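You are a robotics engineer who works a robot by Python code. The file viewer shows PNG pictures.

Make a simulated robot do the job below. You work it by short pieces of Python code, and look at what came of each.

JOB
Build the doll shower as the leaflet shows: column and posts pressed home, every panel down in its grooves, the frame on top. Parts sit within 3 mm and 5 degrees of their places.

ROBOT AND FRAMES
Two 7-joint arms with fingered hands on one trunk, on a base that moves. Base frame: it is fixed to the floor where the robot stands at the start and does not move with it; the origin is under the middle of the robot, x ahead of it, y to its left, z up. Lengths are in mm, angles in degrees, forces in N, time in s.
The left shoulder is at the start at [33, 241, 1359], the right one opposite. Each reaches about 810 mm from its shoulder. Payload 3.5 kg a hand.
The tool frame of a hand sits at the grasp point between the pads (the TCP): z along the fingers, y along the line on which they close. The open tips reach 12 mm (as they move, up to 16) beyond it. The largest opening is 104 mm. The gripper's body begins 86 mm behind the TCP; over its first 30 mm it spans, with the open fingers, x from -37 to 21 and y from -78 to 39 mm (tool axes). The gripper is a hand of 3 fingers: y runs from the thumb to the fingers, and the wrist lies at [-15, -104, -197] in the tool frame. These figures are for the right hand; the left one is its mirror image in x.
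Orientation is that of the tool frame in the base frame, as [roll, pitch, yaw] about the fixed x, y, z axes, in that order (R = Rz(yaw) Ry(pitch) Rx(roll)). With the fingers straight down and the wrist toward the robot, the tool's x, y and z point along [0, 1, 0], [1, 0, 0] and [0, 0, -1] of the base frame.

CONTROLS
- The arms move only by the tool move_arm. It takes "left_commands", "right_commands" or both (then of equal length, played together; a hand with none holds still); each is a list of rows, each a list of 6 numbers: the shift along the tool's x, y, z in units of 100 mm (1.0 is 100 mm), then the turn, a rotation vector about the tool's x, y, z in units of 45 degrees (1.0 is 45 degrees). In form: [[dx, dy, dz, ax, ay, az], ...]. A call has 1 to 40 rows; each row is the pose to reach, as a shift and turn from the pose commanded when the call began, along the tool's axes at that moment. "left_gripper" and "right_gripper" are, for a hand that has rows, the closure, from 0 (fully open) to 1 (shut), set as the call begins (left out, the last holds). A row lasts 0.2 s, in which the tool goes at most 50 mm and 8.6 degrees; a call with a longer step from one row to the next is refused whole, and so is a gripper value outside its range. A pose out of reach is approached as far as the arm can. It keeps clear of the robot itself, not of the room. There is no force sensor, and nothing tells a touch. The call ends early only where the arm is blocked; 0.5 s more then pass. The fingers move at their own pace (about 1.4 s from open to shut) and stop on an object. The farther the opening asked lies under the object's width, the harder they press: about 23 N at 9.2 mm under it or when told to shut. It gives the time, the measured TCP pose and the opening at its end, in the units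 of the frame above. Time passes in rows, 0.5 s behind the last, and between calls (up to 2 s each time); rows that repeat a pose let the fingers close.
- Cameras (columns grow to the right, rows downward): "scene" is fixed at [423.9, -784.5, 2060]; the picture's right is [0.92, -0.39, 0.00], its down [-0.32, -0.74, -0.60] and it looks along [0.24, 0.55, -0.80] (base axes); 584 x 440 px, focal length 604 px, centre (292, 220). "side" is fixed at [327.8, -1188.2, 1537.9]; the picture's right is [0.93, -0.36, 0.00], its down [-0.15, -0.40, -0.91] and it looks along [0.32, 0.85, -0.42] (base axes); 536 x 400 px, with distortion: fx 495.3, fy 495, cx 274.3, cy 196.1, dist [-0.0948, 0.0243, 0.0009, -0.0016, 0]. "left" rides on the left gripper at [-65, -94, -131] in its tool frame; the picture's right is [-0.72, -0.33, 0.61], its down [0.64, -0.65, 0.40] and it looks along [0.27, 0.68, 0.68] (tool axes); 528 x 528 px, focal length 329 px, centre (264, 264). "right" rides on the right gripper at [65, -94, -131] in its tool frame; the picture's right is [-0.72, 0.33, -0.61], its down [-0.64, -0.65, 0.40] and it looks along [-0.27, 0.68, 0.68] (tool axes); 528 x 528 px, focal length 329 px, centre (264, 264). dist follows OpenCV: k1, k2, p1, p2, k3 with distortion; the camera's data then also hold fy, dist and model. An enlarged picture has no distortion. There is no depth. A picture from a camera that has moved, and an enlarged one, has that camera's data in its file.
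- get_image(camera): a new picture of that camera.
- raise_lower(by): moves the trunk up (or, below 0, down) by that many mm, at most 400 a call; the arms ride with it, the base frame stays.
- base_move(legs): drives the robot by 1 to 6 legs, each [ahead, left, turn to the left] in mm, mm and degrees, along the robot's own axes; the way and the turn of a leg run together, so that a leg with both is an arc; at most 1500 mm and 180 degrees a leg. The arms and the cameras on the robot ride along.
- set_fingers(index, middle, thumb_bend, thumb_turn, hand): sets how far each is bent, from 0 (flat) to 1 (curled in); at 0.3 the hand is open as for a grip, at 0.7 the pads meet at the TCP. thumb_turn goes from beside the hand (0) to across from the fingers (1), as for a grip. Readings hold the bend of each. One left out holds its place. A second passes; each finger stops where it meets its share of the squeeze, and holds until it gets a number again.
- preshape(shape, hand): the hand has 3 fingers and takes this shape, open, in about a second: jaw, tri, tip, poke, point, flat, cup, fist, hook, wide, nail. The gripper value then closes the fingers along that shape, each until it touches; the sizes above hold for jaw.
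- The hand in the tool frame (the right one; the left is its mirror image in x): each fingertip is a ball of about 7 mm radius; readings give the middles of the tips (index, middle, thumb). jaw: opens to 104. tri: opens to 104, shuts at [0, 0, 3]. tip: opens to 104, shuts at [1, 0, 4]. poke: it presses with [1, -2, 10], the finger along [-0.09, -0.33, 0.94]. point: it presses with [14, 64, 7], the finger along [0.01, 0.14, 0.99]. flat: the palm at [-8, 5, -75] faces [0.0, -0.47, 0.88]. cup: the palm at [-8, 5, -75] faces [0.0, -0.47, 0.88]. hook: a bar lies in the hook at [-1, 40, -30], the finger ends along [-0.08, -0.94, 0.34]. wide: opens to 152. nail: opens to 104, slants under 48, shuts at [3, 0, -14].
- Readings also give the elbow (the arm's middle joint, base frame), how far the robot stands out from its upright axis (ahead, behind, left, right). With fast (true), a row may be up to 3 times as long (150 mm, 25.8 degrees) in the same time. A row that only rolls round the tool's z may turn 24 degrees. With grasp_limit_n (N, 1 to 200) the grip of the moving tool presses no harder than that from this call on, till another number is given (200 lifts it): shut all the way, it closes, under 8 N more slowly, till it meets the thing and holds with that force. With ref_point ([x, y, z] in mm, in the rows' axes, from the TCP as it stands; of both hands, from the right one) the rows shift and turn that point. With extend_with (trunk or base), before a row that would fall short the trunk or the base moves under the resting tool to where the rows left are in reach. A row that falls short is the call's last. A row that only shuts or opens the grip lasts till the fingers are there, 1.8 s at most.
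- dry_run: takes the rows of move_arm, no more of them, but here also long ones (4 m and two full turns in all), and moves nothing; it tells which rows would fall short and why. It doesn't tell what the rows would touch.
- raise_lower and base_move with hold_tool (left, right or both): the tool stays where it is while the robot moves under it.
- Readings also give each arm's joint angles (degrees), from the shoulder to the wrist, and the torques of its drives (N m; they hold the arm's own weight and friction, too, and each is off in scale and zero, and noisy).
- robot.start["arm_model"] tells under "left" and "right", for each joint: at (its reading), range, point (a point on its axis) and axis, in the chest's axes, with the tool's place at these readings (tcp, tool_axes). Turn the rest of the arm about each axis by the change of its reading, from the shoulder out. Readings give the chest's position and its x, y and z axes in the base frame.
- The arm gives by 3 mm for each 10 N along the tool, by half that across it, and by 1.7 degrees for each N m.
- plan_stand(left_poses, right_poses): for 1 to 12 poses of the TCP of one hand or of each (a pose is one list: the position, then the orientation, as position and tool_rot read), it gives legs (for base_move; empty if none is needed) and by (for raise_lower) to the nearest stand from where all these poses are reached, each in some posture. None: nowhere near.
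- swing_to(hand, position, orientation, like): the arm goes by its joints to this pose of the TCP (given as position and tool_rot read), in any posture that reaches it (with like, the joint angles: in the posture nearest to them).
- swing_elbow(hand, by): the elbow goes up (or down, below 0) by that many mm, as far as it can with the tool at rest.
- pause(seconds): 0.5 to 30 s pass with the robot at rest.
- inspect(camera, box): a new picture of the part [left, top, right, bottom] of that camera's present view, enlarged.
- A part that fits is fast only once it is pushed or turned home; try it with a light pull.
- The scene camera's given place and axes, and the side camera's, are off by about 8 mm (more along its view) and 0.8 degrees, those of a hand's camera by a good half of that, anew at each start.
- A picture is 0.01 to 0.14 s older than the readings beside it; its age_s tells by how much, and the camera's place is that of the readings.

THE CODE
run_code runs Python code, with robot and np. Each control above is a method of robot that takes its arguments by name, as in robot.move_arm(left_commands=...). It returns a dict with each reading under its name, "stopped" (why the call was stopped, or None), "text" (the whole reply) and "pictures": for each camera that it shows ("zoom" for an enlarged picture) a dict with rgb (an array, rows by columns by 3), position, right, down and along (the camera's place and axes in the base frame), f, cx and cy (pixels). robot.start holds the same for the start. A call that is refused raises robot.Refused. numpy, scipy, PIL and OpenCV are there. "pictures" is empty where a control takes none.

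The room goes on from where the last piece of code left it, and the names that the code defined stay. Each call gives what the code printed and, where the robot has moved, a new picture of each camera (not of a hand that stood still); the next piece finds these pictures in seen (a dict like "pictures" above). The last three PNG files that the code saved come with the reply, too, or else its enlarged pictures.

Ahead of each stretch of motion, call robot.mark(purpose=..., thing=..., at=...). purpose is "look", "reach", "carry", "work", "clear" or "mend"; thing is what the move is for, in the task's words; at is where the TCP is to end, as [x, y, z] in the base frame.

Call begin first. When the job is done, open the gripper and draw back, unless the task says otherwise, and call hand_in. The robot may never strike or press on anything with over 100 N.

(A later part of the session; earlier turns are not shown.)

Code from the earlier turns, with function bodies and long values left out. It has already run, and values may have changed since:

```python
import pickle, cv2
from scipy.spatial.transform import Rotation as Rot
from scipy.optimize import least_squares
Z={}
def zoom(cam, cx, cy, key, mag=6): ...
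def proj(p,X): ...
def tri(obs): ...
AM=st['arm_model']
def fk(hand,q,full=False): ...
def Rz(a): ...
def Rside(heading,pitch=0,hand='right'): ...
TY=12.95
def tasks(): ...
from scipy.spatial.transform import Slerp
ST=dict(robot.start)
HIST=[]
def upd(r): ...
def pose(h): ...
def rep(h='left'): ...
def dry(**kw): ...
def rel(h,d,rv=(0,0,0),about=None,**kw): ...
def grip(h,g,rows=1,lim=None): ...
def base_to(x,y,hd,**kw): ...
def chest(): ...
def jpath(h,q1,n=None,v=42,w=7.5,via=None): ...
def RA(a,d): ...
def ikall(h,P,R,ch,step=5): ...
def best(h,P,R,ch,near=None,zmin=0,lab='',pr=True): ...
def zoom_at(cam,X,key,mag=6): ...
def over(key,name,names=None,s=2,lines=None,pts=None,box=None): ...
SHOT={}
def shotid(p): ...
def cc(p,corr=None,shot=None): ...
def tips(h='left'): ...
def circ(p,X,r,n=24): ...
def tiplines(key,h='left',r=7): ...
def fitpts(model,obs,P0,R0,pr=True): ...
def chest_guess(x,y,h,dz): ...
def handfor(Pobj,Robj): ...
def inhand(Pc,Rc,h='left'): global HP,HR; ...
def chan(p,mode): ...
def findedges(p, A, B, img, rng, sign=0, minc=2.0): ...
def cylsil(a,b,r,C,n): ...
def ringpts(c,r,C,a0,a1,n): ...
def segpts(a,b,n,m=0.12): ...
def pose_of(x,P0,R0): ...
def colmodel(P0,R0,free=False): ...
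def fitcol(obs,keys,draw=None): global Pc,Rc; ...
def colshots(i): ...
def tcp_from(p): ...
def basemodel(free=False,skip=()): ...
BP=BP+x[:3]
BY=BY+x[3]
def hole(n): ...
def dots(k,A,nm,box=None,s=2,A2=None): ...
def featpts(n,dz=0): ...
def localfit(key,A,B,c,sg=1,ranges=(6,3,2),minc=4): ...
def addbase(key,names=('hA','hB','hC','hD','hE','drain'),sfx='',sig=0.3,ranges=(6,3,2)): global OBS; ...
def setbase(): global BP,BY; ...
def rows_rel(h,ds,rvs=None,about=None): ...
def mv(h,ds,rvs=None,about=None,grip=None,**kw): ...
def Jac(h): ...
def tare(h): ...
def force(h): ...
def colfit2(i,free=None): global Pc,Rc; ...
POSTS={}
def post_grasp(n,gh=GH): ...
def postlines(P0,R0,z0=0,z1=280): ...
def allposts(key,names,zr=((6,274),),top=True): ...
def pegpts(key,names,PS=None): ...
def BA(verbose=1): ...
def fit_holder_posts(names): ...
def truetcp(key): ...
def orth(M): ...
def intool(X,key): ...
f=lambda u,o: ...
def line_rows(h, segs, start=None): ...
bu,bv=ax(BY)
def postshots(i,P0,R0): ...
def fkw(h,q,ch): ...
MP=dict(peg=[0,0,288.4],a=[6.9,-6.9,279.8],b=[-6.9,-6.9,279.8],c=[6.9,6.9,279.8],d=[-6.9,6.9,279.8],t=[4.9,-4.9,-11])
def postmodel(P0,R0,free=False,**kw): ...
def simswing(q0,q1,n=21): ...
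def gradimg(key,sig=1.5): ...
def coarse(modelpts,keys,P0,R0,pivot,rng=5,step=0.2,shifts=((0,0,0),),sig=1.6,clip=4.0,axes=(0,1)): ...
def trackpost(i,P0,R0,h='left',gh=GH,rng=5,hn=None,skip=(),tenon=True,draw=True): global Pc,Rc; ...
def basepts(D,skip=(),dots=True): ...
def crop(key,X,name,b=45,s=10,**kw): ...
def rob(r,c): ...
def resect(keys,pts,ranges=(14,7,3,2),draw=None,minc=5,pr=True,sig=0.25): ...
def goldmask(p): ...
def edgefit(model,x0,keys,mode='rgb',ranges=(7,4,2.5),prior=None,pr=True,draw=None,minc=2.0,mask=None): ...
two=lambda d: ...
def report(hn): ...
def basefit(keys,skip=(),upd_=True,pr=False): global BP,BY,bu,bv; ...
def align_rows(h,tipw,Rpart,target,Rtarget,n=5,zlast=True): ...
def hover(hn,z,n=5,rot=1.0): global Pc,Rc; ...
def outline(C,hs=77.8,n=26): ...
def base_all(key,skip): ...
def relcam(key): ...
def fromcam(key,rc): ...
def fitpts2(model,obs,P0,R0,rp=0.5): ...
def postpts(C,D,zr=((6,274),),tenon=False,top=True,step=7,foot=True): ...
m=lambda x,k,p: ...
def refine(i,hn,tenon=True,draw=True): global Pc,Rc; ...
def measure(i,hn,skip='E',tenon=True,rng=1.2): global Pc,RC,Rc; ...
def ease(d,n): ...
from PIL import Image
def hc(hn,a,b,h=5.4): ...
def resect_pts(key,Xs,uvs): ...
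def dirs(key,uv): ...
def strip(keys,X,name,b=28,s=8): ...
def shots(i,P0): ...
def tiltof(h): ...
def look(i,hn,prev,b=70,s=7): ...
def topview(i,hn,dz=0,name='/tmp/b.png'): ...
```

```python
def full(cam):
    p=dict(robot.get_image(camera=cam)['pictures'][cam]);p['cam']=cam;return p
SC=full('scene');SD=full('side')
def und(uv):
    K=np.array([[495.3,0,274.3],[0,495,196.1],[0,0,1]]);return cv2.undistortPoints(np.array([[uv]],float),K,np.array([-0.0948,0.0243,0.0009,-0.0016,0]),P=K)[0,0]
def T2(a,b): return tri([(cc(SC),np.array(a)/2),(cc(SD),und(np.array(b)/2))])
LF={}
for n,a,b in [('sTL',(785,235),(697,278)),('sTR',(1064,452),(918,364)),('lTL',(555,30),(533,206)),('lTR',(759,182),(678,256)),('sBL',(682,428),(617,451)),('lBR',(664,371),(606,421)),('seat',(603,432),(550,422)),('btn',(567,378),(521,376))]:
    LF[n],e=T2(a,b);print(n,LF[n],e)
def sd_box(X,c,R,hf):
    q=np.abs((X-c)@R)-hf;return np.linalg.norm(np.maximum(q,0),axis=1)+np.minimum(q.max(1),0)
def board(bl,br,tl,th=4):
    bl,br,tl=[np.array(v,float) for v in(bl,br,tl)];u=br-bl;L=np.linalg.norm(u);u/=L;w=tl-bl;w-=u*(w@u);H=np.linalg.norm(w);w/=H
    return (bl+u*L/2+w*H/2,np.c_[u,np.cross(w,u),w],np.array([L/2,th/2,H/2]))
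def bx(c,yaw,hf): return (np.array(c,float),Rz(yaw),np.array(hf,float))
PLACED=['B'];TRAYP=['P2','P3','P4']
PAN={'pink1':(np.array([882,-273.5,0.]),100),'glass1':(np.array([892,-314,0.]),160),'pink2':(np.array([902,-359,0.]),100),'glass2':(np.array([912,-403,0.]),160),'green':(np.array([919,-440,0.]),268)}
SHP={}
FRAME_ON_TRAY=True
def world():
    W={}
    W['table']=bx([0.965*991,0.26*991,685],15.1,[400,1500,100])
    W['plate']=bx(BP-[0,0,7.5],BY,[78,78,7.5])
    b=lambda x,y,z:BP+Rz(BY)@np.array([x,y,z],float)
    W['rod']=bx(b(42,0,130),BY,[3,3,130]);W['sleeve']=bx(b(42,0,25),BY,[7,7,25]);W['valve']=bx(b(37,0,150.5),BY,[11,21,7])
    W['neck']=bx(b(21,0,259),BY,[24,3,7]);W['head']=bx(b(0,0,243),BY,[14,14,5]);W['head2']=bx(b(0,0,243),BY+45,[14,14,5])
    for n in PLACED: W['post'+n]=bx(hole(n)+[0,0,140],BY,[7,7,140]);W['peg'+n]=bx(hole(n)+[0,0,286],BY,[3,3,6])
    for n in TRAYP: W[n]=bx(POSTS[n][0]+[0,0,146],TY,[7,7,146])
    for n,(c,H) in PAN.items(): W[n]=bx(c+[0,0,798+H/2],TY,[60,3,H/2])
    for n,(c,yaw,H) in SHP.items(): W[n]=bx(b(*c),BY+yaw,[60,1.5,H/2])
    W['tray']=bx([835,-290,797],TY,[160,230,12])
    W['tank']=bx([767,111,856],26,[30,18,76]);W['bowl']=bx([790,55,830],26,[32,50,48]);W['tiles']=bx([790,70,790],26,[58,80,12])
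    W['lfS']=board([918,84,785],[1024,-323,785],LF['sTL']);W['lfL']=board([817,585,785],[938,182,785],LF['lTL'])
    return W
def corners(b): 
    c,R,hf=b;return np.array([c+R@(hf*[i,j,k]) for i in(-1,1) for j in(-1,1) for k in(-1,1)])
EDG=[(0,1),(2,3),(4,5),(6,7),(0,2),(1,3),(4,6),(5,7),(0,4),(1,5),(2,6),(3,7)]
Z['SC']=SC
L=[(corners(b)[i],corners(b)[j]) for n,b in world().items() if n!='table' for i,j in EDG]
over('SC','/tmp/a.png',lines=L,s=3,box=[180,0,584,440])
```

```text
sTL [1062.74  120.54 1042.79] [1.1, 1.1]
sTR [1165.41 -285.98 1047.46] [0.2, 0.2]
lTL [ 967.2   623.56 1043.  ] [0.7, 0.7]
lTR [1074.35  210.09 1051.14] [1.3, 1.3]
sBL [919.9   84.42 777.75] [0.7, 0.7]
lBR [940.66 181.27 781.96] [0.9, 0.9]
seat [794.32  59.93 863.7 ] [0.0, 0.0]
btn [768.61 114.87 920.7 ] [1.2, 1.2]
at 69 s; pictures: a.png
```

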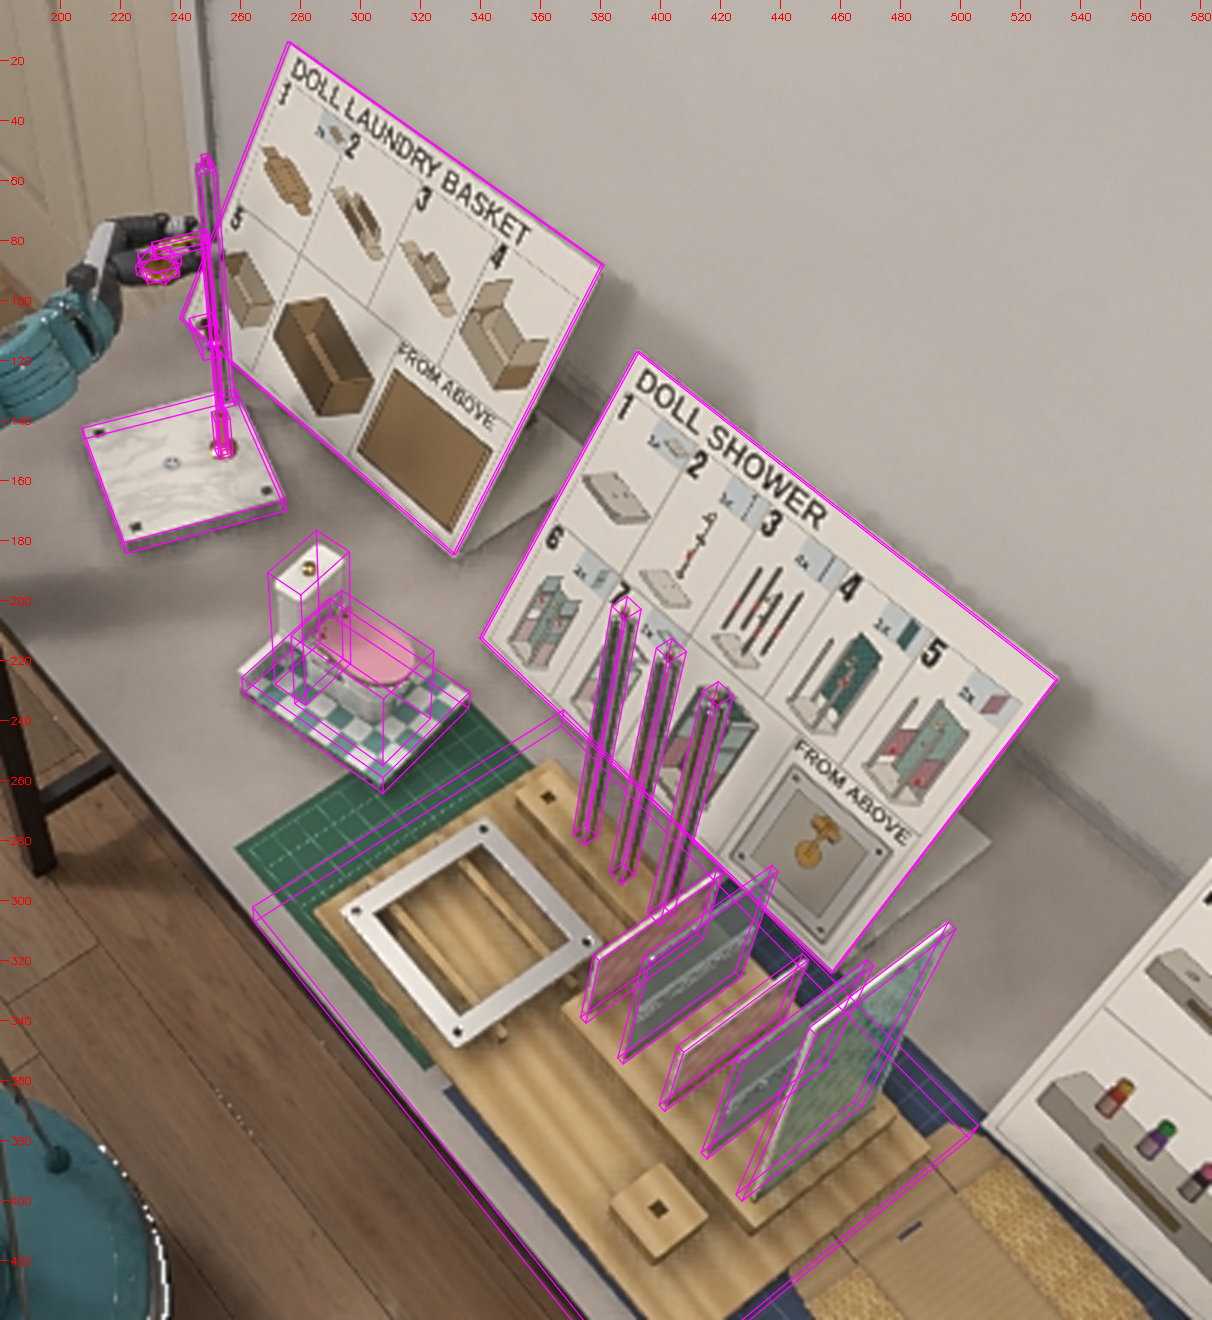

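```python
def handsph(h,w):
    a=np.clip((w-5)/99,0,1);m=1 if h=='left' else -1;S=[]
    def seg(p,q,r1,r2,nm,n=None):
        p=np.array(p,float);q=np.array(q,float);n=n or max(2,int(np.linalg.norm(q-p)/(0.7*min(r1,r2)))+1)
        for t in np.linspace(0,1,n): S.append((*(p+(q-p)*t)*[m,1,1],r1+(r2-r1)*t,nm))
    lp=lambda p,q:np.array(p,float)*(1-a)+np.array(q,float)*a
    tt=lp((0,-14,3),(0,-60,2));ip=lp((0,-25,-17),(0,-58,-22));mc=lp((-1,-37,-51),(-1,-55,-56));eg=lp((-10,-29,-78),(-10,-36,-80))
    seg(tt,ip,7,9,'thumb');seg(ip,mc,9,10.5,'thumb');seg(mc,eg,10.5,15,'egg');seg(eg,(-3,-45,-115),15,18,'egg')
    for tip,pip,kn in ((lp((-5,6,4),(-6,59,3)),lp((-10,22,-33),(-11,56,-40)),(-12,31,-76)),(lp((11,8,4),(11,59,4)),lp((11,38,-30),(11,64,-38)),(12,31,-76))):
        seg(tip,pip,7,8,'finger');seg(pip,kn,8,10,'finger')
    for x in(-8,8,24): seg((x,22,-88),(x+3,-55,-150),13,17,'palm')
    seg((12,-65,-160),(15,-104,-197),30,38,'wrist')
    seg((-69,-104,-147),(-65,-94,-135),20,16,'cam',2);seg((-69,-104,-147),(-10,-85,-165),8,8,'cambar')
    return np.array([s[:4] for s in S],float),[s[4] for s in S]
def ikstep(h,q,P,R,ch,it=6):
    q=np.array(q,float);rg=np.array(AM[h]['range']);Pt=ch[1].T@(P-ch[0]);Rt=ch[1].T@R
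    for _ in range(it):
        p,r,pts,axs=fk(h,q,True);e=np.r_[(Pt-p)/300,Rot.from_matrix(Rt@r.T).as_rotvec()]
        J=np.r_[np.cross(axs,p-pts).T/300,axs.T];Ji=J.T@np.linalg.inv(J@J.T+1e-3*np.eye(6))
        g=np.clip((rg[:,0]+20-q)/20,0,2)-np.clip((q-rg[:,1]+20)/20,0,2)
        q=np.clip(q+np.degrees(Ji@e)+(np.eye(7)-Ji@J)@g*1.0,rg[:,0],rg[:,1])
    return q,np.linalg.norm(e[:3])*300
def rowposes(h,rows,start=None):
    P0,R0=start if start is not None else pose(h)
    return [(P0+R0@np.array(r[:3])*100,R0@Rot.from_rotvec(np.radians(np.array(r[3:])*45)).as_matrix()) for r in rows]
def check(h,rows,w,held=None,start=None,q0=None,ch=None,skip=(),thr=25,W=None,sub=3,prq=False):
    W=W or world();ch=ch or chest();q=np.array(ST[h+'_joint angles'] if q0 is None else q0,float)
    S,nm=handsph(h,w)
    if held is not None: S=np.r_[S,held];nm=nm+['held']*len(held)
    nm=np.array(nm+['fore']*6+['upper']*5);ps=[start if start is not None else pose(h)]+rowposes(h,rows,start);out={}
    for i in range(1,len(ps)):
        sl=Slerp([0,1],Rot.from_matrix([ps[i-1][1],ps[i][1]]))
        for t in np.arange(1,sub+1)/sub:
            P=ps[i-1][0]*(1-t)+ps[i][0]*t;R=sl(t).as_matrix();q,err=ikstep(h,q,P,R,ch,3);pts=fkw(h,q,ch)[2]
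            wr=P+R@np.array([15 if h=='left' else -15,-104,-197]);el=pts[3];sh=pts[1]
            X=np.r_[S[:,:3]@R.T+P,[wr+(el-wr)*u for u in np.linspace(0.15,1,6)],[el+(sh-el)*u for u in np.linspace(0.2,1,5)]];r=np.r_[S[:,3],np.linspace(38,52,6),[55]*5]
            for n,b in W.items():
                if n in skip: continue
                d=sd_box(X,*b)-r
                for part in set(nm[d<thr]):
                    dd=d[nm==part].min()
                    if (n,part) not in out or dd<out[n,part][0]: out[n,part]=(dd,i)
        if prq and (i%3==0 or i==len(ps)-1): print('   ',i,P.round(0),q.round(0),'el',el.round(0),'err %.1f'%err)
    print('check',len(rows),'rows:',', '.join(f'{n}/{p} {d:.0f}@{i}' for (n,p),(d,i) in sorted(out.items(),key=lambda x:x[1][0])) or 'all clear','| q end',q.round(0),'err %.1f'%err)
    return q
for h in HIST[13:20]: print(h['clock'],h['left_position'],h['left_joint angles'],h['left_elbow'])
PITCH=0
def post_grasp(n,gh=195,pitch=0):
    P0,R0=POSTS[n];Rg=Rside(TY-90,pitch,'left')
    return P0+R0@[0,0,gh]-Rg@np.array([0,-4.3,2.8]),Rg
for n in ['P2','P3','P4']:
    for gh in (195,160):
        P,R=post_grasp(n,gh);o=[x for x in ikall('left',P,R,chest(),15) if x[0][5]<0]
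        print(n,gh,[(x[0].round(0).tolist(),round(x[1][2]),round(x[2])) for x in o])
```

```text
34.8 [787.3, 378.1, 835.5] [19.3, 70.9, -35.5, 69.9, -1.4, 33.8, 138.3] [387.0, 437.7, 1046.0]
40.9 [880.1, -67.6, 1010.4] [91.2, 39.2, -102.7, 99.8, 152.3, 24.5, 16.7] [587.8, 327.0, 1112.5]
42.3 [890.8, -100.9, 1005.4] [90.9, 32.5, -102.9, 94.7, 153.9, 26.0, 16.2] [606.4, 295.6, 1109.6]
43.8 [890.7, -100.7, 1005.4] [90.9, 32.6, -102.9, 94.8, 154.0, 26.0, 16.2] [606.4, 295.6, 1109.6]
46.5 [859.8, -62.7, 1135.4] [120.1, 41.5, -117.6, 104.0, 147.4, 12.0, 40.4] [571.0, 337.2, 1230.0]
49.1 [850.3, -19.7, 1163.9] [100.5, 52.3, -90.3, 104.2, 74.5, -3.0, 101.8] [547.3, 378.5, 1161.3]
55.2 [807.7, 439.8, 1010.9] [2.2, 40.9, 13.7, 116.9, -19.8, -50.2, 144.9] [338.3, 362.0, 931.4]
P2 195 [([35.0, -16.0, -7.0, 85.0, 45.0, -38.0, 39.0], 909, 7), ([38.0, -6.0, -18.0, 85.0, 45.0, -30.0, 52.0], 905, 17), ([41.0, 3.0, -29.0, 85.0, 41.0, -23.0, 69.0], 913, 26), ([47.0, 11.0, -41.0, 85.0, 28.0, -17.0, 94.0], 931, 34), ([54.0, 17.0, -54.0, 85.0, 2.0, -14.0, 132.0], 959, 40), ([64.0, 22.0, -69.0, 85.0, -26.0, -17.0, 172.0], 994, 0), ([74.0, 24.0, -84.0, 85.0, -40.0, -22.0, -162.0], 1034, 10), ([85.0, 24.0, -100.0, 85.0, -45.0, -30.0, -144.0], 1076, 28), ([95.0, 21.0, -115.0, 85.0, -46.0, -37.0, -131.0], 1118, 32), ([103.0, 16.0, -129.0, 85.0, -44.0, -45.0, -119.0], 1157, 18), ([110.0, 9.0, -142.0, 85.0, -40.0, -52.0, -109.0], 1189, 5)]
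P2 160 [([34.0, -16.0, -6.0, 80.0, 53.0, -35.0, 30.0], 904, 7), ([36.0, -6.0, -18.0, 80.0, 54.0, -27.0, 41.0], 900, 17), ([39.0, 2.0, -29.0, 80.0, 50.0, -19.0, 57.0], 907, 25), ([45.0, 10.0, -42.0, 80.0, 33.0, -12.0, 86.0], 923, 33), ([52.0, 16.0, -55.0, 80.0, -11.0, -9.0, 142.0], 948, 30), ([70.0, 22.0, -85.0, 80.0, -53.0, -22.0, -151.0], 1017, 21), ([80.0, 22.0, -100.0, 80.0, -54.0, -30.0, -138.0], 1056, 34), ([90.0, 19.0, -115.0, 80.0, -52.0, -38.0, -127.0], 1094, 32), ([98.0, 14.0, -130.0, 80.0, -48.0, -46.0, -117.0], 1130, 17), ([105.0, 7.0, -143.0, 80.0, -43.0, -53.0, -108.0], 1160, 4)]
P3 195 [([39.0, -21.0, -7.0, 77.0, 43.0, -34.0, 36.0], 926, 2), ([41.0, -13.0, -18.0, 77.0, 42.0, -27.0, 50.0], 920, 10), ([44.0, -4.0, -30.0, 77.0, 37.0, -21.0, 69.0], 924, 19), ([50.0, 3.0, -42.0, 77.0, 22.0, -16.0, 96.0], 939, 26), ([56.0, 9.0, -54.0, 77.0, -3.0, -14.0, 133.0], 962, 32), ([64.0, 13.0, -68.0, 77.0, -26.0, -17.0, 169.0], 992, 3), ([73.0, 16.0, -82.0, 77.0, -38.0, -22.0, -166.0], 1028, 6), ([83.0, 16.0, -97.0, 77.0, -43.0, -28.0, -148.0], 1066, 24), ([92.0, 13.0, -111.0, 77.0, -43.0, -35.0, -135.0], 1104, 36), ([100.0, 9.0, -125.0, 77.0, -41.0, -41.0, -123.0], 1140, 22), ([107.0, 3.0, -137.0, 77.0, -37.0, -47.0, -112.0], 1172, 10)]
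P3 160 [([37.0, -21.0, -6.0, 72.0, 52.0, -30.0, 26.0], 921, 2), ([39.0, -13.0, -18.0, 72.0, 52.0, -23.0, 38.0], 915, 10), ([43.0, -5.0, -30.0, 72.0, 48.0, -16.0, 56.0], 919, 18), ([48.0, 2.0, -42.0, 72.0, 28.0, -10.0, 88.0], 931, 25), ([54.0, 8.0, -55.0, 72.0, -16.0, -9.0, 145.0], 952, 27), ([70.0, 14.0, -83.0, 72.0, -52.0, -21.0, -154.0], 1011, 18), ([79.0, 14.0, -97.0, 72.0, -52.0, -28.0, -141.0], 1046, 31), ([87.0, 12.0, -112.0, 72.0, -50.0, -35.0, -130.0], 1081, 35), ([95.0, 8.0, -125.0, 72.0, -46.0, -42.0, -120.0], 1114, 22), ([101.0, 2.0, -138.0, 72.0, -40.0, -48.0, -110.0], 1143, 9)]
P4 195 [([45.0, -19.0, -17.0, 67.0, 41.0, -23.0, 46.0], 941, 4), ([48.0, -12.0, -29.0, 67.0, 35.0, -17.0, 66.0], 942, 11), ([53.0, -5.0, -41.0, 67.0, 19.0, -13.0, 95.0], 952, 18), ([58.0, 0.0, -54.0, 67.0, -7.0, -12.0, 135.0], 970, 23), ([65.0, 4.0, -67.0, 67.0, -29.0, -15.0, 169.0], 995, 3), ([73.0, 6.0, -80.0, 67.0, -39.0, -20.0, -167.0], 1024, 5), ([81.0, 7.0, -94.0, 67.0, -42.0, -26.0, -150.0], 1057, 22), ([89.0, 5.0, -107.0, 67.0, -42.0, -31.0, -137.0], 1091, 28), ([96.0, 2.0, -120.0, 67.0, -39.0, -37.0, -125.0], 1123, 25), ([102.0, -3.0, -133.0, 67.0, -35.0, -42.0, -115.0], 1151, 14), ([108.0, -9.0, -145.0, 67.0, -30.0, -47.0, -104.0], 1174, 2)]
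P4 160 [([44.0, -19.0, -16.0, 62.0, 55.0, -19.0, 31.0], 937, 4), ([47.0, -12.0, -29.0, 62.0, 50.0, -12.0, 48.0], 938, 11), ([51.0, -6.0, -41.0, 62.0, 27.0, -7.0, 85.0], 946, 17), ([56.0, -1.0, -54.0, 62.0, -27.0, -7.0, 152.0], 962, 20), ([63.0, 3.0, -67.0, 62.0, -50.0, -12.0, -171.0], 983, 1), ([70.0, 5.0, -81.0, 62.0, -55.0, -19.0, -153.0], 1009, 19), ([77.0, 5.0, -94.0, 62.0, -54.0, -25.0, -141.0], 1038, 28), ([84.0, 3.0, -108.0, 62.0, -50.0, -32.0, -131.0], 1068, 26), ([91.0, 0.0, -121.0, 62.0, -45.0, -38.0, -121.0], 1097, 23), ([97.0, -4.0, -134.0, 62.0, -39.0, -43.0, -112.0], 1122, 13), ([102.0, -10.0, -147.0, 62.0, -33.0, -48.0, -103.0], 1143, 0)]
at 69 s; pictures: none, as the robot has not moved
```

```python
Pn,Rn=pose('left');Pg,Rg=post_grasp('P2',195);ug=Rg[:,2]
st=(Pn+[0,0,-3],Rn)
segs=[([(st[0]-bu*110+[0,0,0],Rn),(np.array([690,290,1010]),Rside(-20,0,'left')),(np.array([790,60,1015]),Rside(-55,0,'left')),(Pg-ug*70,Rg),(Pg-ug*28,Rg)],dict(v=42,w=7,blend=35))]
rows=line_rows('left',segs,start=st);print(len(rows))
check('left',rows,37,start=st,prq=True)
r=dry(left=rows);print({k:v for k,v in r.items() if k!='text'})
```

```text
20
    3 [736. 443. 995.] [-15.  36.  25. 127. -19. -48. 146.] el [267. 348. 931.] err 0.0
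    6 [ 694.  360. 1003.] [-27.  29.  26. 140. -22. -39. 147.] el [208. 317. 935.] err 0.0
    9 [ 712.  241. 1011.] [-22.  31.  11. 144. -25. -35. 144.] el [230. 317. 923.] err 3.7
    12 [ 761.  127. 1014.] [ -1.  37. -10. 138. -18. -36. 139.] el [324. 336. 911.] err 0.0
    15 [ 819.   19. 1012.] [ 25.  35. -31. 121.  -6. -29. 133.] el [433. 321. 918.] err 0.0
    18 [ 883.  -84. 1005.] [ 49.  27. -51.  95.   7. -15. 129.] el [533. 273. 953.] err 0.0
    20 [ 894. -117. 1005.] [ 53.  22. -53.  89.   7. -14. 128.] el [550. 247. 957.] err 0.0
check 20 rows: postB/thumb 11@1, postB/finger 13@1, head/egg 16@1, rod/thumb 17@1, head2/egg 18@1, P2/thumb 21@20, tank/fore 21@19, P2/finger 22@20, tank/wrist 22@19 | q end [ 53.  22. -53.  89.   7. -14. 128.] err 0.0
dry: left hand would fall short: row 8, 9 (row 8: joint 4 at its end (1 is at the shoulder); short by 20.0 mm and 3.0 degrees; another posture of the arm reaches the last pose; with extend_with the robot looks for a place from which the rows are in reach)
left fingertips at the last pose, as now bent (base frame): [[903.0, -118.0, 1015.0], [906.0, -118.0, 999.0], [883.0, -123.0, 1009.0]]
{'stopped': None, 'left hand would fall short': 'row 8, 9 (row 8: joint 4 at its end (1 is at the shoulder); short by 20.0 mm and 3.0 degrees; another posture of the arm reaches the last pose; with extend_with the robot looks for a place from which the rows are in reach)', 'left fingertips at the last pose, as now bent (base frame)': [[903.0, -118.0, 1015.0], [906.0, -118.0, 999.0], [883.0, -123.0, 1009.0]], 'pictures': {}}
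at 69 s; pictures: scene, side
```

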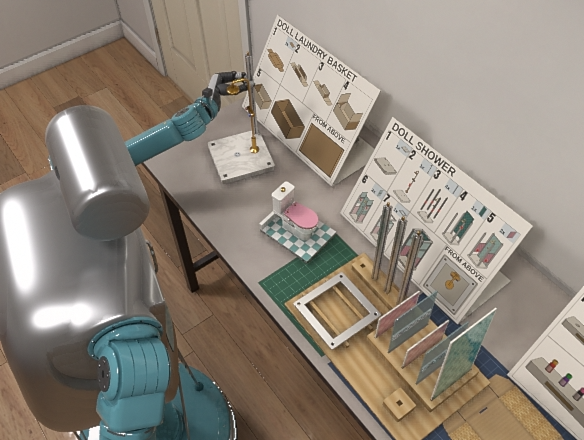

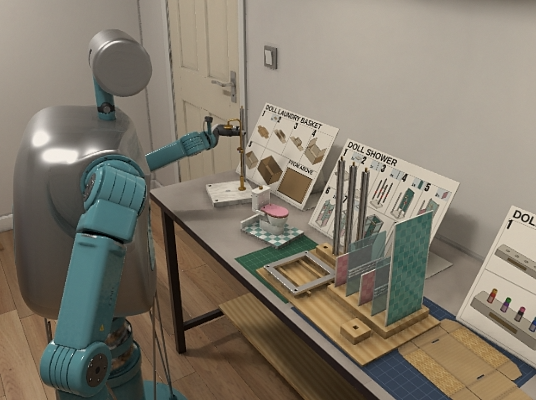

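```python
off=np.array([0.7,-0.3,0])
segs=[([(st[0]-bu*85,Rn),(np.array([728,330,998]),Rside(-12,0,'left')),(np.array([750,220,1015]),Rside(-32,0,'left')),(np.array([815,60,1025]),Rside(-60,0,'left')),(Pg+off-ug*75+[0,0,6],Rg),(Pg+off-ug*30,Rg)],dict(v=42,w=7,blend=30)),([(Pg+off,Rg)],dict(v=12,w=7))]
rows=line_rows('left',segs,start=st);print(len(rows))
check('left',rows,37,start=st,prq=True)
r=dry(left=rows)
print(np.round([np.linalg.norm(np.subtract(a[:3],b[:3]))*100 for a,b in zip(rows,[[0]*6]+rows)]))
```

```text
23
    3 [741. 438. 995.] [-14.  36.  24. 127. -19. -48. 146.] el [271. 347. 929.] err 0.0
    6 [729. 333. 999.] [-17.  29.  16. 137. -28. -41. 147.] el [247. 311. 912.] err 0.0
    9 [ 753.  218. 1014.] [-11.  37.   3. 139. -22. -37. 144.] el [283. 341. 921.] err 0.0
    12 [ 798.  103. 1022.] [ 12.  43. -18. 130. -10. -32. 140.] el [379. 357. 931.] err 0.0
    15 [ 852.   -9. 1018.] [ 39.  37. -41. 111.   3. -22. 133.] el [482. 324. 946.] err 0.0
    18 [ 892. -106. 1006.] [ 53.  24. -53.  91.   6. -14. 130.] el [548. 257. 959.] err 0.0
    21 [ 899. -135. 1005.] [ 54.  18. -53.  86.   5. -14. 129.] el [556. 230. 957.] err 0.0
    23 [ 901. -144. 1005.] [ 54.  17. -53.  85.   4. -14. 129.] el [559. 221. 956.] err 0.0
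check 23 rows: P2/thumb 10@23, postB/thumb 11@1, postB/finger 13@1, P2/finger 14@22, head/egg 16@1, rod/thumb 17@1, head2/egg 18@1, tank/fore 21@19, tank/wrist 23@18 | q end [ 54.  17. -53.  85.   4. -14. 129.] err 0.0
dry: every row is in reach
left fingertips at the last pose, as now bent (base frame): [[910.0, -145.0, 1015.0], [913.0, -146.0, 999.0], [890.0, -150.0, 1009.0]]
[ 9. 25. 33. 29. 39. 41. 40. 39. 40. 41. 41. 42. 41. 41. 42. 41. 40. 26. 12.  7. 10.  7.  3.]
at 69 s; pictures: scene, side
```

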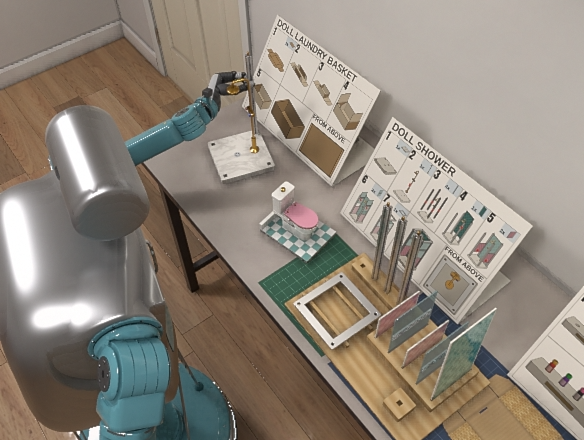

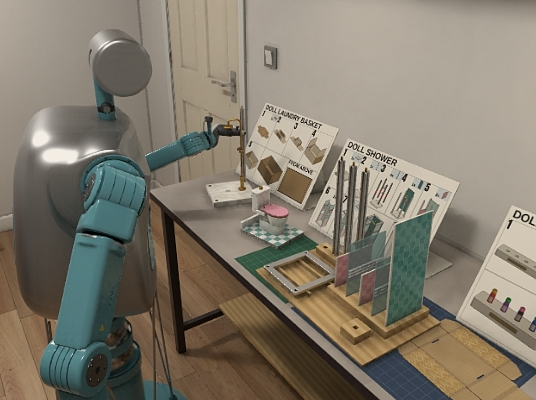

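```python
mv('left',[[0,0,-2],[0,0,-3.8]]);force('left')
robot.mark(purpose='clear',thing='post',at=[723,447,994])
grip('left',0.62)
st=pose('left')
robot.mark(purpose='reach',thing='post',at=[float(v) for v in (Pg+off)])
segs=[([(st[0]-bu*85,st[1]),(np.array([728,330,998]),Rside(-12,0,'left')),(np.array([750,220,1015]),Rside(-32,0,'left')),(np.array([815,60,1025]),Rside(-60,0,'left')),(Pg+off-ug*80+[0,0,6],Rg),(Pg+off-ug*27,Rg)],dict(v=42,w=7,blend=30))]
rows=line_rows('left',segs)
upd(robot.move_arm(left_commands=rows));rep()
zoom_at('scene',BP,'sc33c',6);zoom_at('side',BP,'sd33c',6)
basefit(['sc33c','sd33c'],'EB');print(BP,BY)
zoom_at('scene',hole('B')+[0,0,230],'sc33',6);zoom_at('side',hole('B')+[0,0,230],'sd33',6);topview(33,'B',name='/tmp/c.png')
```

```text
force on the world ~ [ 2.9 -0.7  0.2] res [ 0.4  0.2 -0.3  0.1  0.  -0.1 -0. ]
t 75.6 left [896.2, -117.1, 1002.5] [-13.3, 89.7, -90.1] w 38.3 
  q [52.1, 21.0, -51.9, 88.5, 7.5, -13.6, 126.9] tq [12.15, -0.04, 5.61, 4.11, -0.33, 0.69, -0.04] elbow [550.3, 243.9, 955.8] 
  tips [[-5.7, 25.8, 4.5], [10.6, 26.9, 4.1], [1.0, -27.9, 2.9]] base [258.5, -81.6, -0.5] chest [318.7, -81.9, 1159.7] [0.1676, -0.001, 0.9859]
base shift [1.3  1.84 0.   0.44]
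[744.74 379.8  800.35] -3.504542589846455
at 76 s; pictures: scene, left, side, c.png
```

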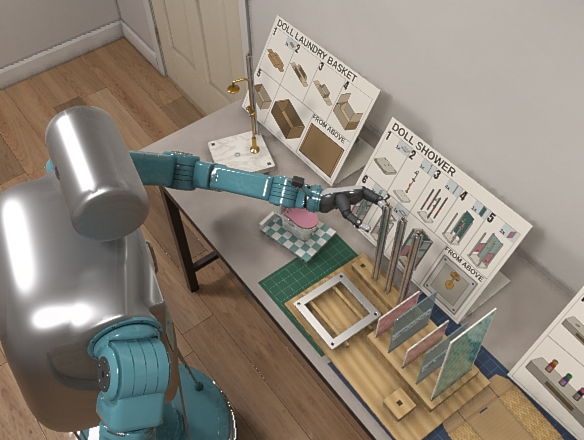

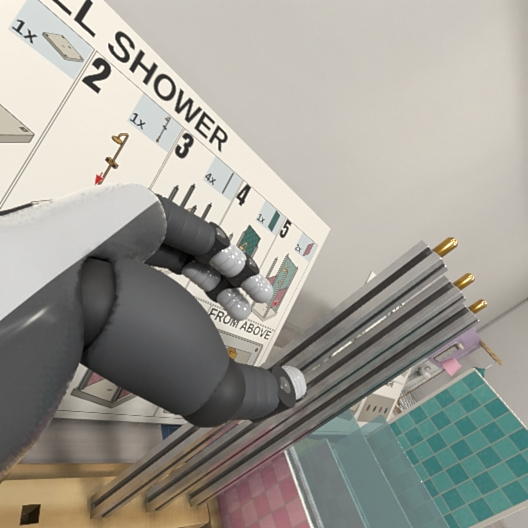

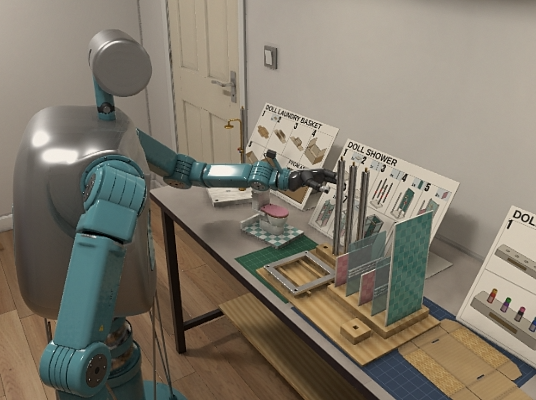

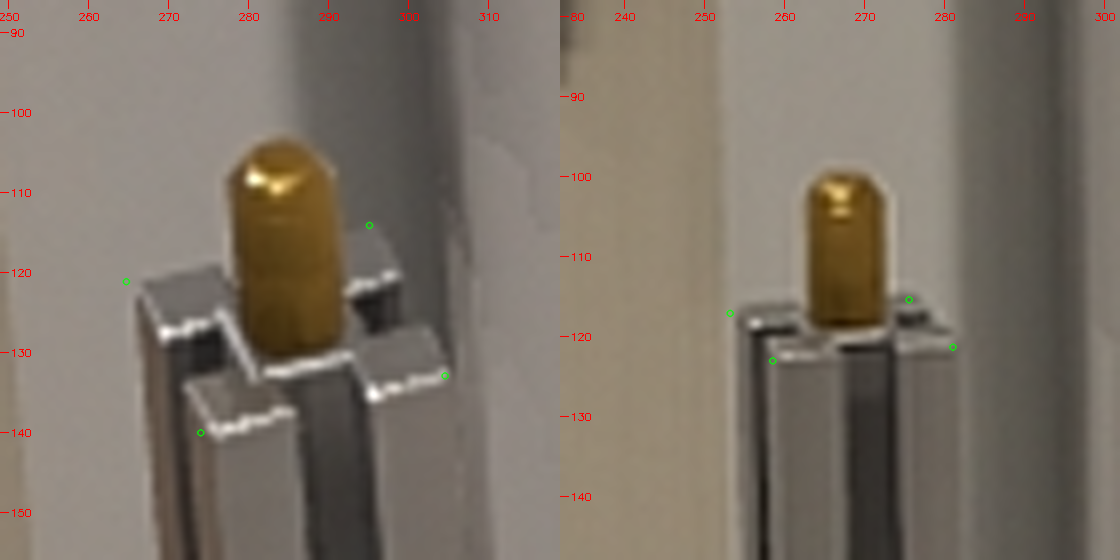

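```python
def pregrasp_look(i,n):
    P0,R0=POSTS[n]
    zoom_at('left',P0+[0,0,255],f'l{i}',3);zoom_at('left',P0+[0,0,25],f'l{i}b',3)
    SHOT.pop(shotid(Z[f'l{i}']),None)
    C=cc(Z[f'l{i}'])['position'];A=[];B=[]
    for m in TRAYP[:2]:
        P,R=POSTS[m];a,b,_=postmodel(P,R,tenon=False,zr=(5,278),step=4,top=True)(np.zeros(6),0,cc(Z[f'l{i}']))
        if m==n: A.append(a);B.append(b)
    A=np.concatenate(A);B=np.concatenate(B)
    dots(f'l{i}',A,'/tmp/a.png');dots(f'l{i}b',A,'/tmp/b.png')
    return A,B
```

```text
at 76 s; pictures: none, as the robot has not moved
```

```python
def pregrasp_look(i,n):
    P0,R0=POSTS[n]
    zoom_at('left',P0+[0,0,255],f'l{i}',3);zoom_at('left',P0+[0,0,25],f'l{i}b',3)
    SHOT.pop(shotid(Z[f'l{i}']),None)
    A,B,_=postmodel(P0,R0,tenon=False,zr=((6,70),(222,276)),step=3,top=True,foot=False)(np.zeros(6),0,cc(Z[f'l{i}']))
    A0=A.copy();d0=dots(f'l{i}',A,None)
    resect([f'l{i}',f'l{i}b'],(A,B,np.zeros(len(A))),ranges=(8,5,3,2),sig=0.25)
    Image.fromarray(np.hstack([cv2.resize(d0,None,fx=.66,fy=.66),cv2.resize(dots(f'l{i}',A,None),None,fx=.66,fy=.66)])).save('/tmp/a.png');dots(f'l{i}b',A,'/tmp/b.png')
    Pt,Rt=truetcp(f'l{i}');P,R=pose('left');print('true-read',Pt-P,np.degrees(Rot.from_matrix(Rt@R.T).as_rotvec()))
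    return Pt,Rt
Pt,Rt=pregrasp_look(33,'P2')
Pg,Rg=post_grasp('P2',195);print('to go',Rg.T@(Pg-Pt),np.degrees(Rot.from_matrix(Rg@Rt.T).as_rotvec()))
```

```text
true-read [1.28 0.72 1.83] [-0.01  0.11  0.25]
to go [-0.52 -2.99 27.62] [ 0.31 -0.11 -0.5 ]
at 76 s; pictures: a.png, b.png
```

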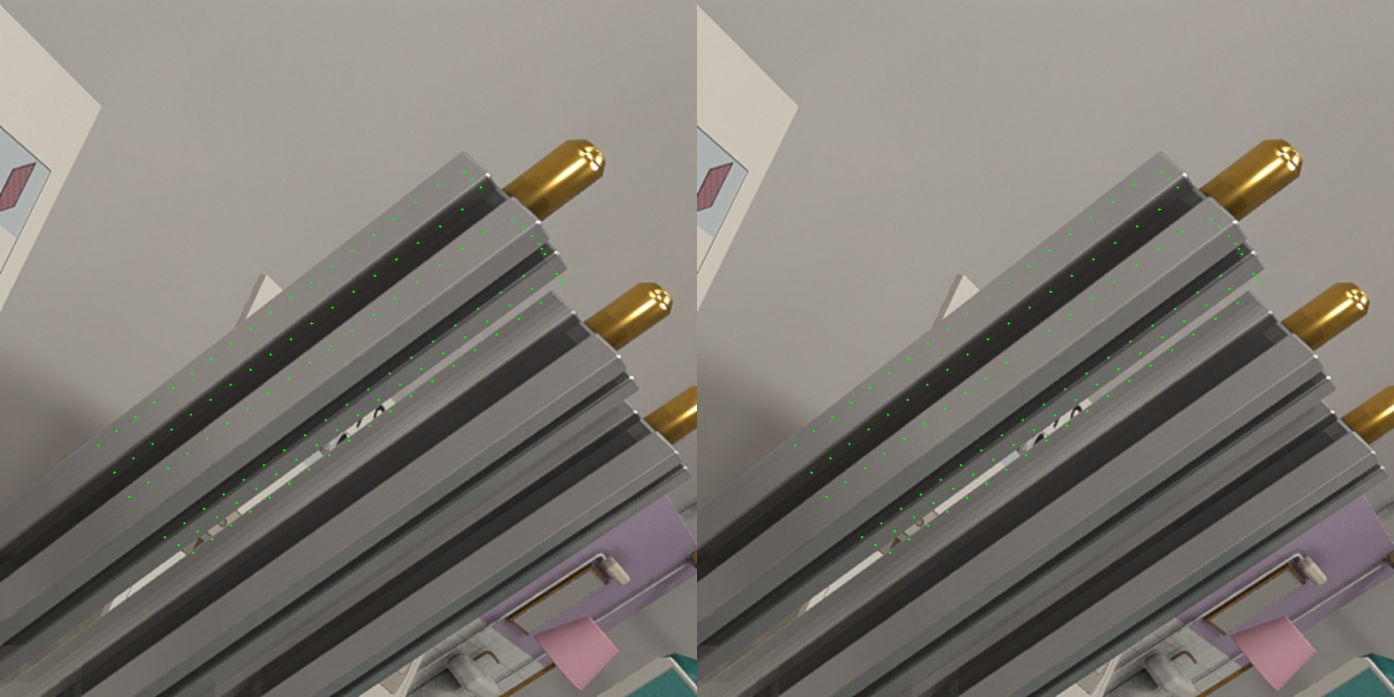

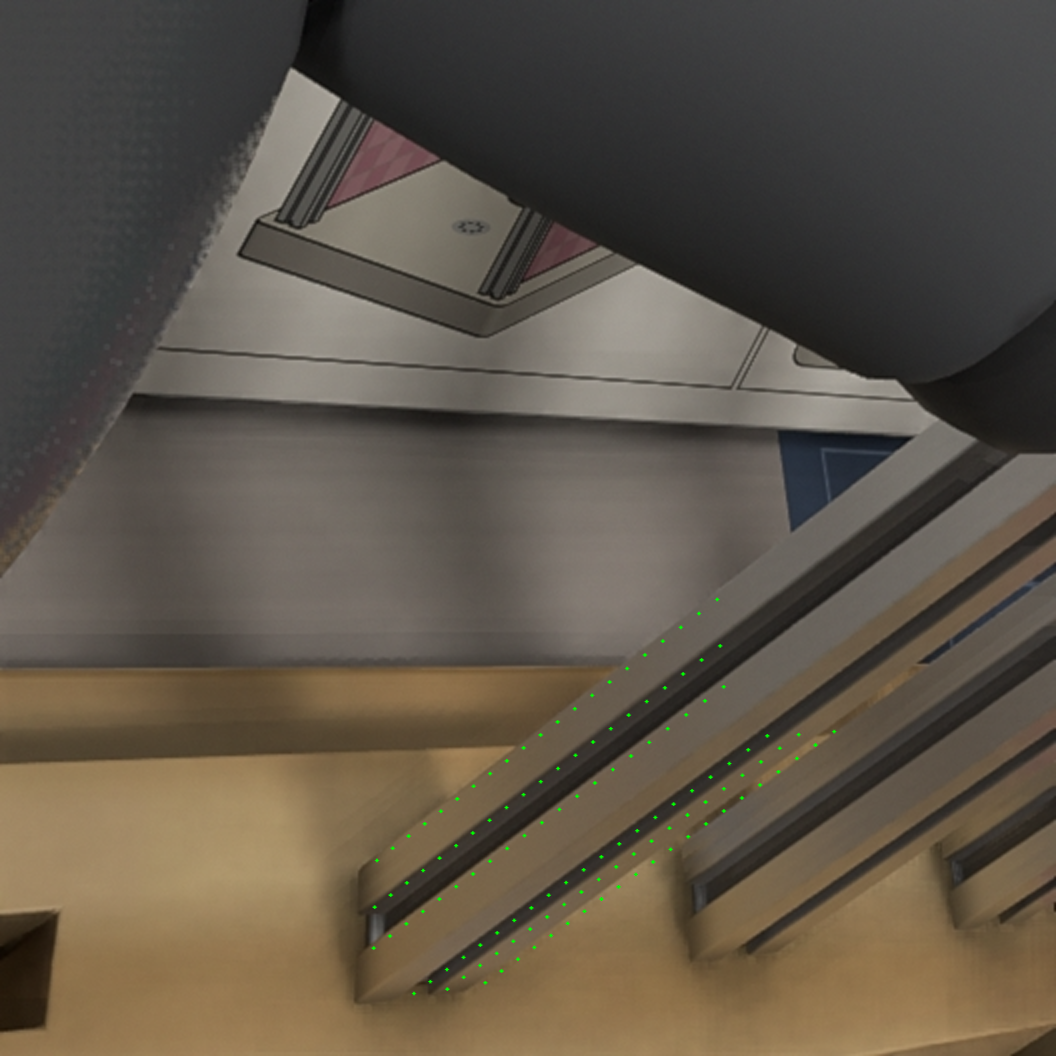

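```python
def resect_multi(obs,sp=2.0,sr=0.25):
    k0=list(obs)[0];sid=shotid(Z[k0]);x0=np.zeros(6)
    def res(y):
        r=[]
        for k,L in obs.items():
            p=cc(Z[k],shot={sid:y});Xs=np.array([l[0] for l in L]);uv=np.array([l[1] for l in L],float)
            r.append(((proj(p,Xs)-uv)*np.linalg.norm(Xs-p['position'],axis=1)[:,None]/p['f']).ravel()/0.2)
        return np.r_[np.concatenate(r),y[:3]/sp,y[3:]/sr]
    s=least_squares(res,x0);SHOT[sid]=s.x;print('resect',s.x,res(s.x)[:-6]*0.2)
pw=lambda n,v:POSTS[n][0]+POSTS[n][1]@np.array(v,float)
resect_multi({'l33':[(pw('P2',(6.9,6.9,279.8)),(350.8,115.2)),(pw('P2',(-6.9,-6.9,279.8)),(429.5,202.3)),(pw('P3',(6.9,6.9,279.8)),(554/1.32,291/1.32)),(pw('P3',(-6.9,-6.9,279.8)),(637/1.32,387/1.32))],
              'l33b':[(pw('P2',(-7,7,0)),(179,500.5)),(pw('P2',(7,7,0)),(180,435)),(pw('P3',(-7,7,0)),(347,479))]})
A,B,_=postmodel(*POSTS['P2'],tenon=False,zr=((6,70),(222,276)),step=3,top=True,foot=False)(np.zeros(6),0,cc(Z['l33']))
dots('l33',A,'/tmp/a.png')
Pt,Rt=truetcp('l33');P,R=pose('left');print('true-read',Pt-P,np.degrees(Rot.from_matrix(Rt@R.T).as_rotvec()))
print('to go',Rg.T@(Pg-Pt),np.degrees(Rot.from_matrix(Rg@Rt.T).as_rotvec()))
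```

```text
resect [-0.45  0.55 -0.55 -0.26  0.03  0.28] [ 0.06 -0.07  0.18  0.38 -0.57 -0.43  0.28  0.11  0.03  0.43  0.2  -0.72 -0.22  0.29]
true-read [0.06 0.7  0.8 ] [ 0.25  0.13 -0.03]
to go [-1.55 -1.81 27.88] [ 0.05 -0.13 -0.22]
at 76 s; pictures: a.png
```

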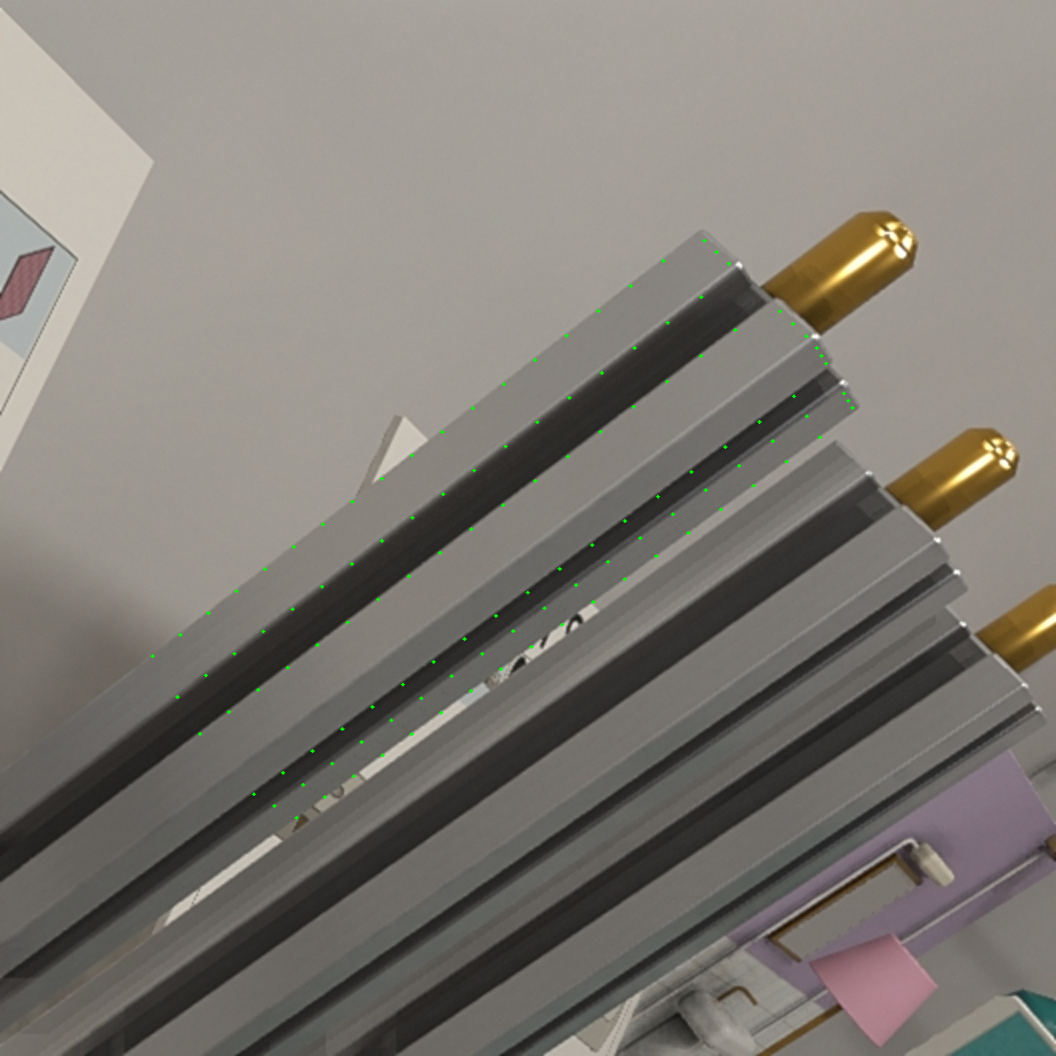

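```python
d=(Pg-Pt)-Rg[:,2]*0.3;rv=np.degrees(Rot.from_matrix(Rg@Rt.T).as_rotvec())
s=[0.15,0.45,0.75,0.93,1]
mv('left',[d*a for a in s],[rv*a for a in s])
grip('left',1.0);rep()
zoom_at('scene',Pg+[0,0,30],'sc34',6);zoom_at('side',Pg+[0,0,30],'sd34',6);zoom('left',300,300,'l34',3)
Image.fromarray(np.hstack([Z['sc34']['rgb'][:400],Z['sd34']['rgb'][:400]])).save('/tmp/a.png');Image.fromarray(Z['l34']['rgb']).save('/tmp/b.png')
```

```text
t 78.4 left [900.4, -142.9, 1004.7] [136.2, 89.9, 59.2] w 5.3 
  q [54.0, 17.0, -53.5, 85.0, 3.3, -14.2, 130.0] tq [13.08, -0.75, 5.18, 3.8, -0.29, 0.8, -0.02] elbow [561.1, 225.8, 957.2] 
  tips [[-6.4, 10.3, 5.1], [10.9, 10.3, 4.6], [0.1, -14.7, 4.4]] base [258.5, -81.6, -0.5] chest [318.6, -81.9, 1159.9] [0.1674, -0.001, 0.9859]
Traceback (most recent call last):
  File "code109", line 7, in <module>
    Image.fromarray(np.hstack([Z['sc34']['rgb'][:400],Z['sd34']['rgb'][:400]])).save('/tmp/a.png');Image.fromarray(Z['l34']['rgb']).save('/tmp/b.png')
                    ~~~~~~~~~^^^^^^^^^^^^^^^^^^^^^^^^^^^^^^^^^^^^^^^^^^^^^^^^^
ValueError: all the input array dimensions except for the concatenation axis must match exactly, but along dimension 0, the array at index 0 has size 400 and the array at index 1 has size 396
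at 78 s; pictures: scene, left, side, 393_zoom.png, 394_zoom.png, 395_zoom.png
```

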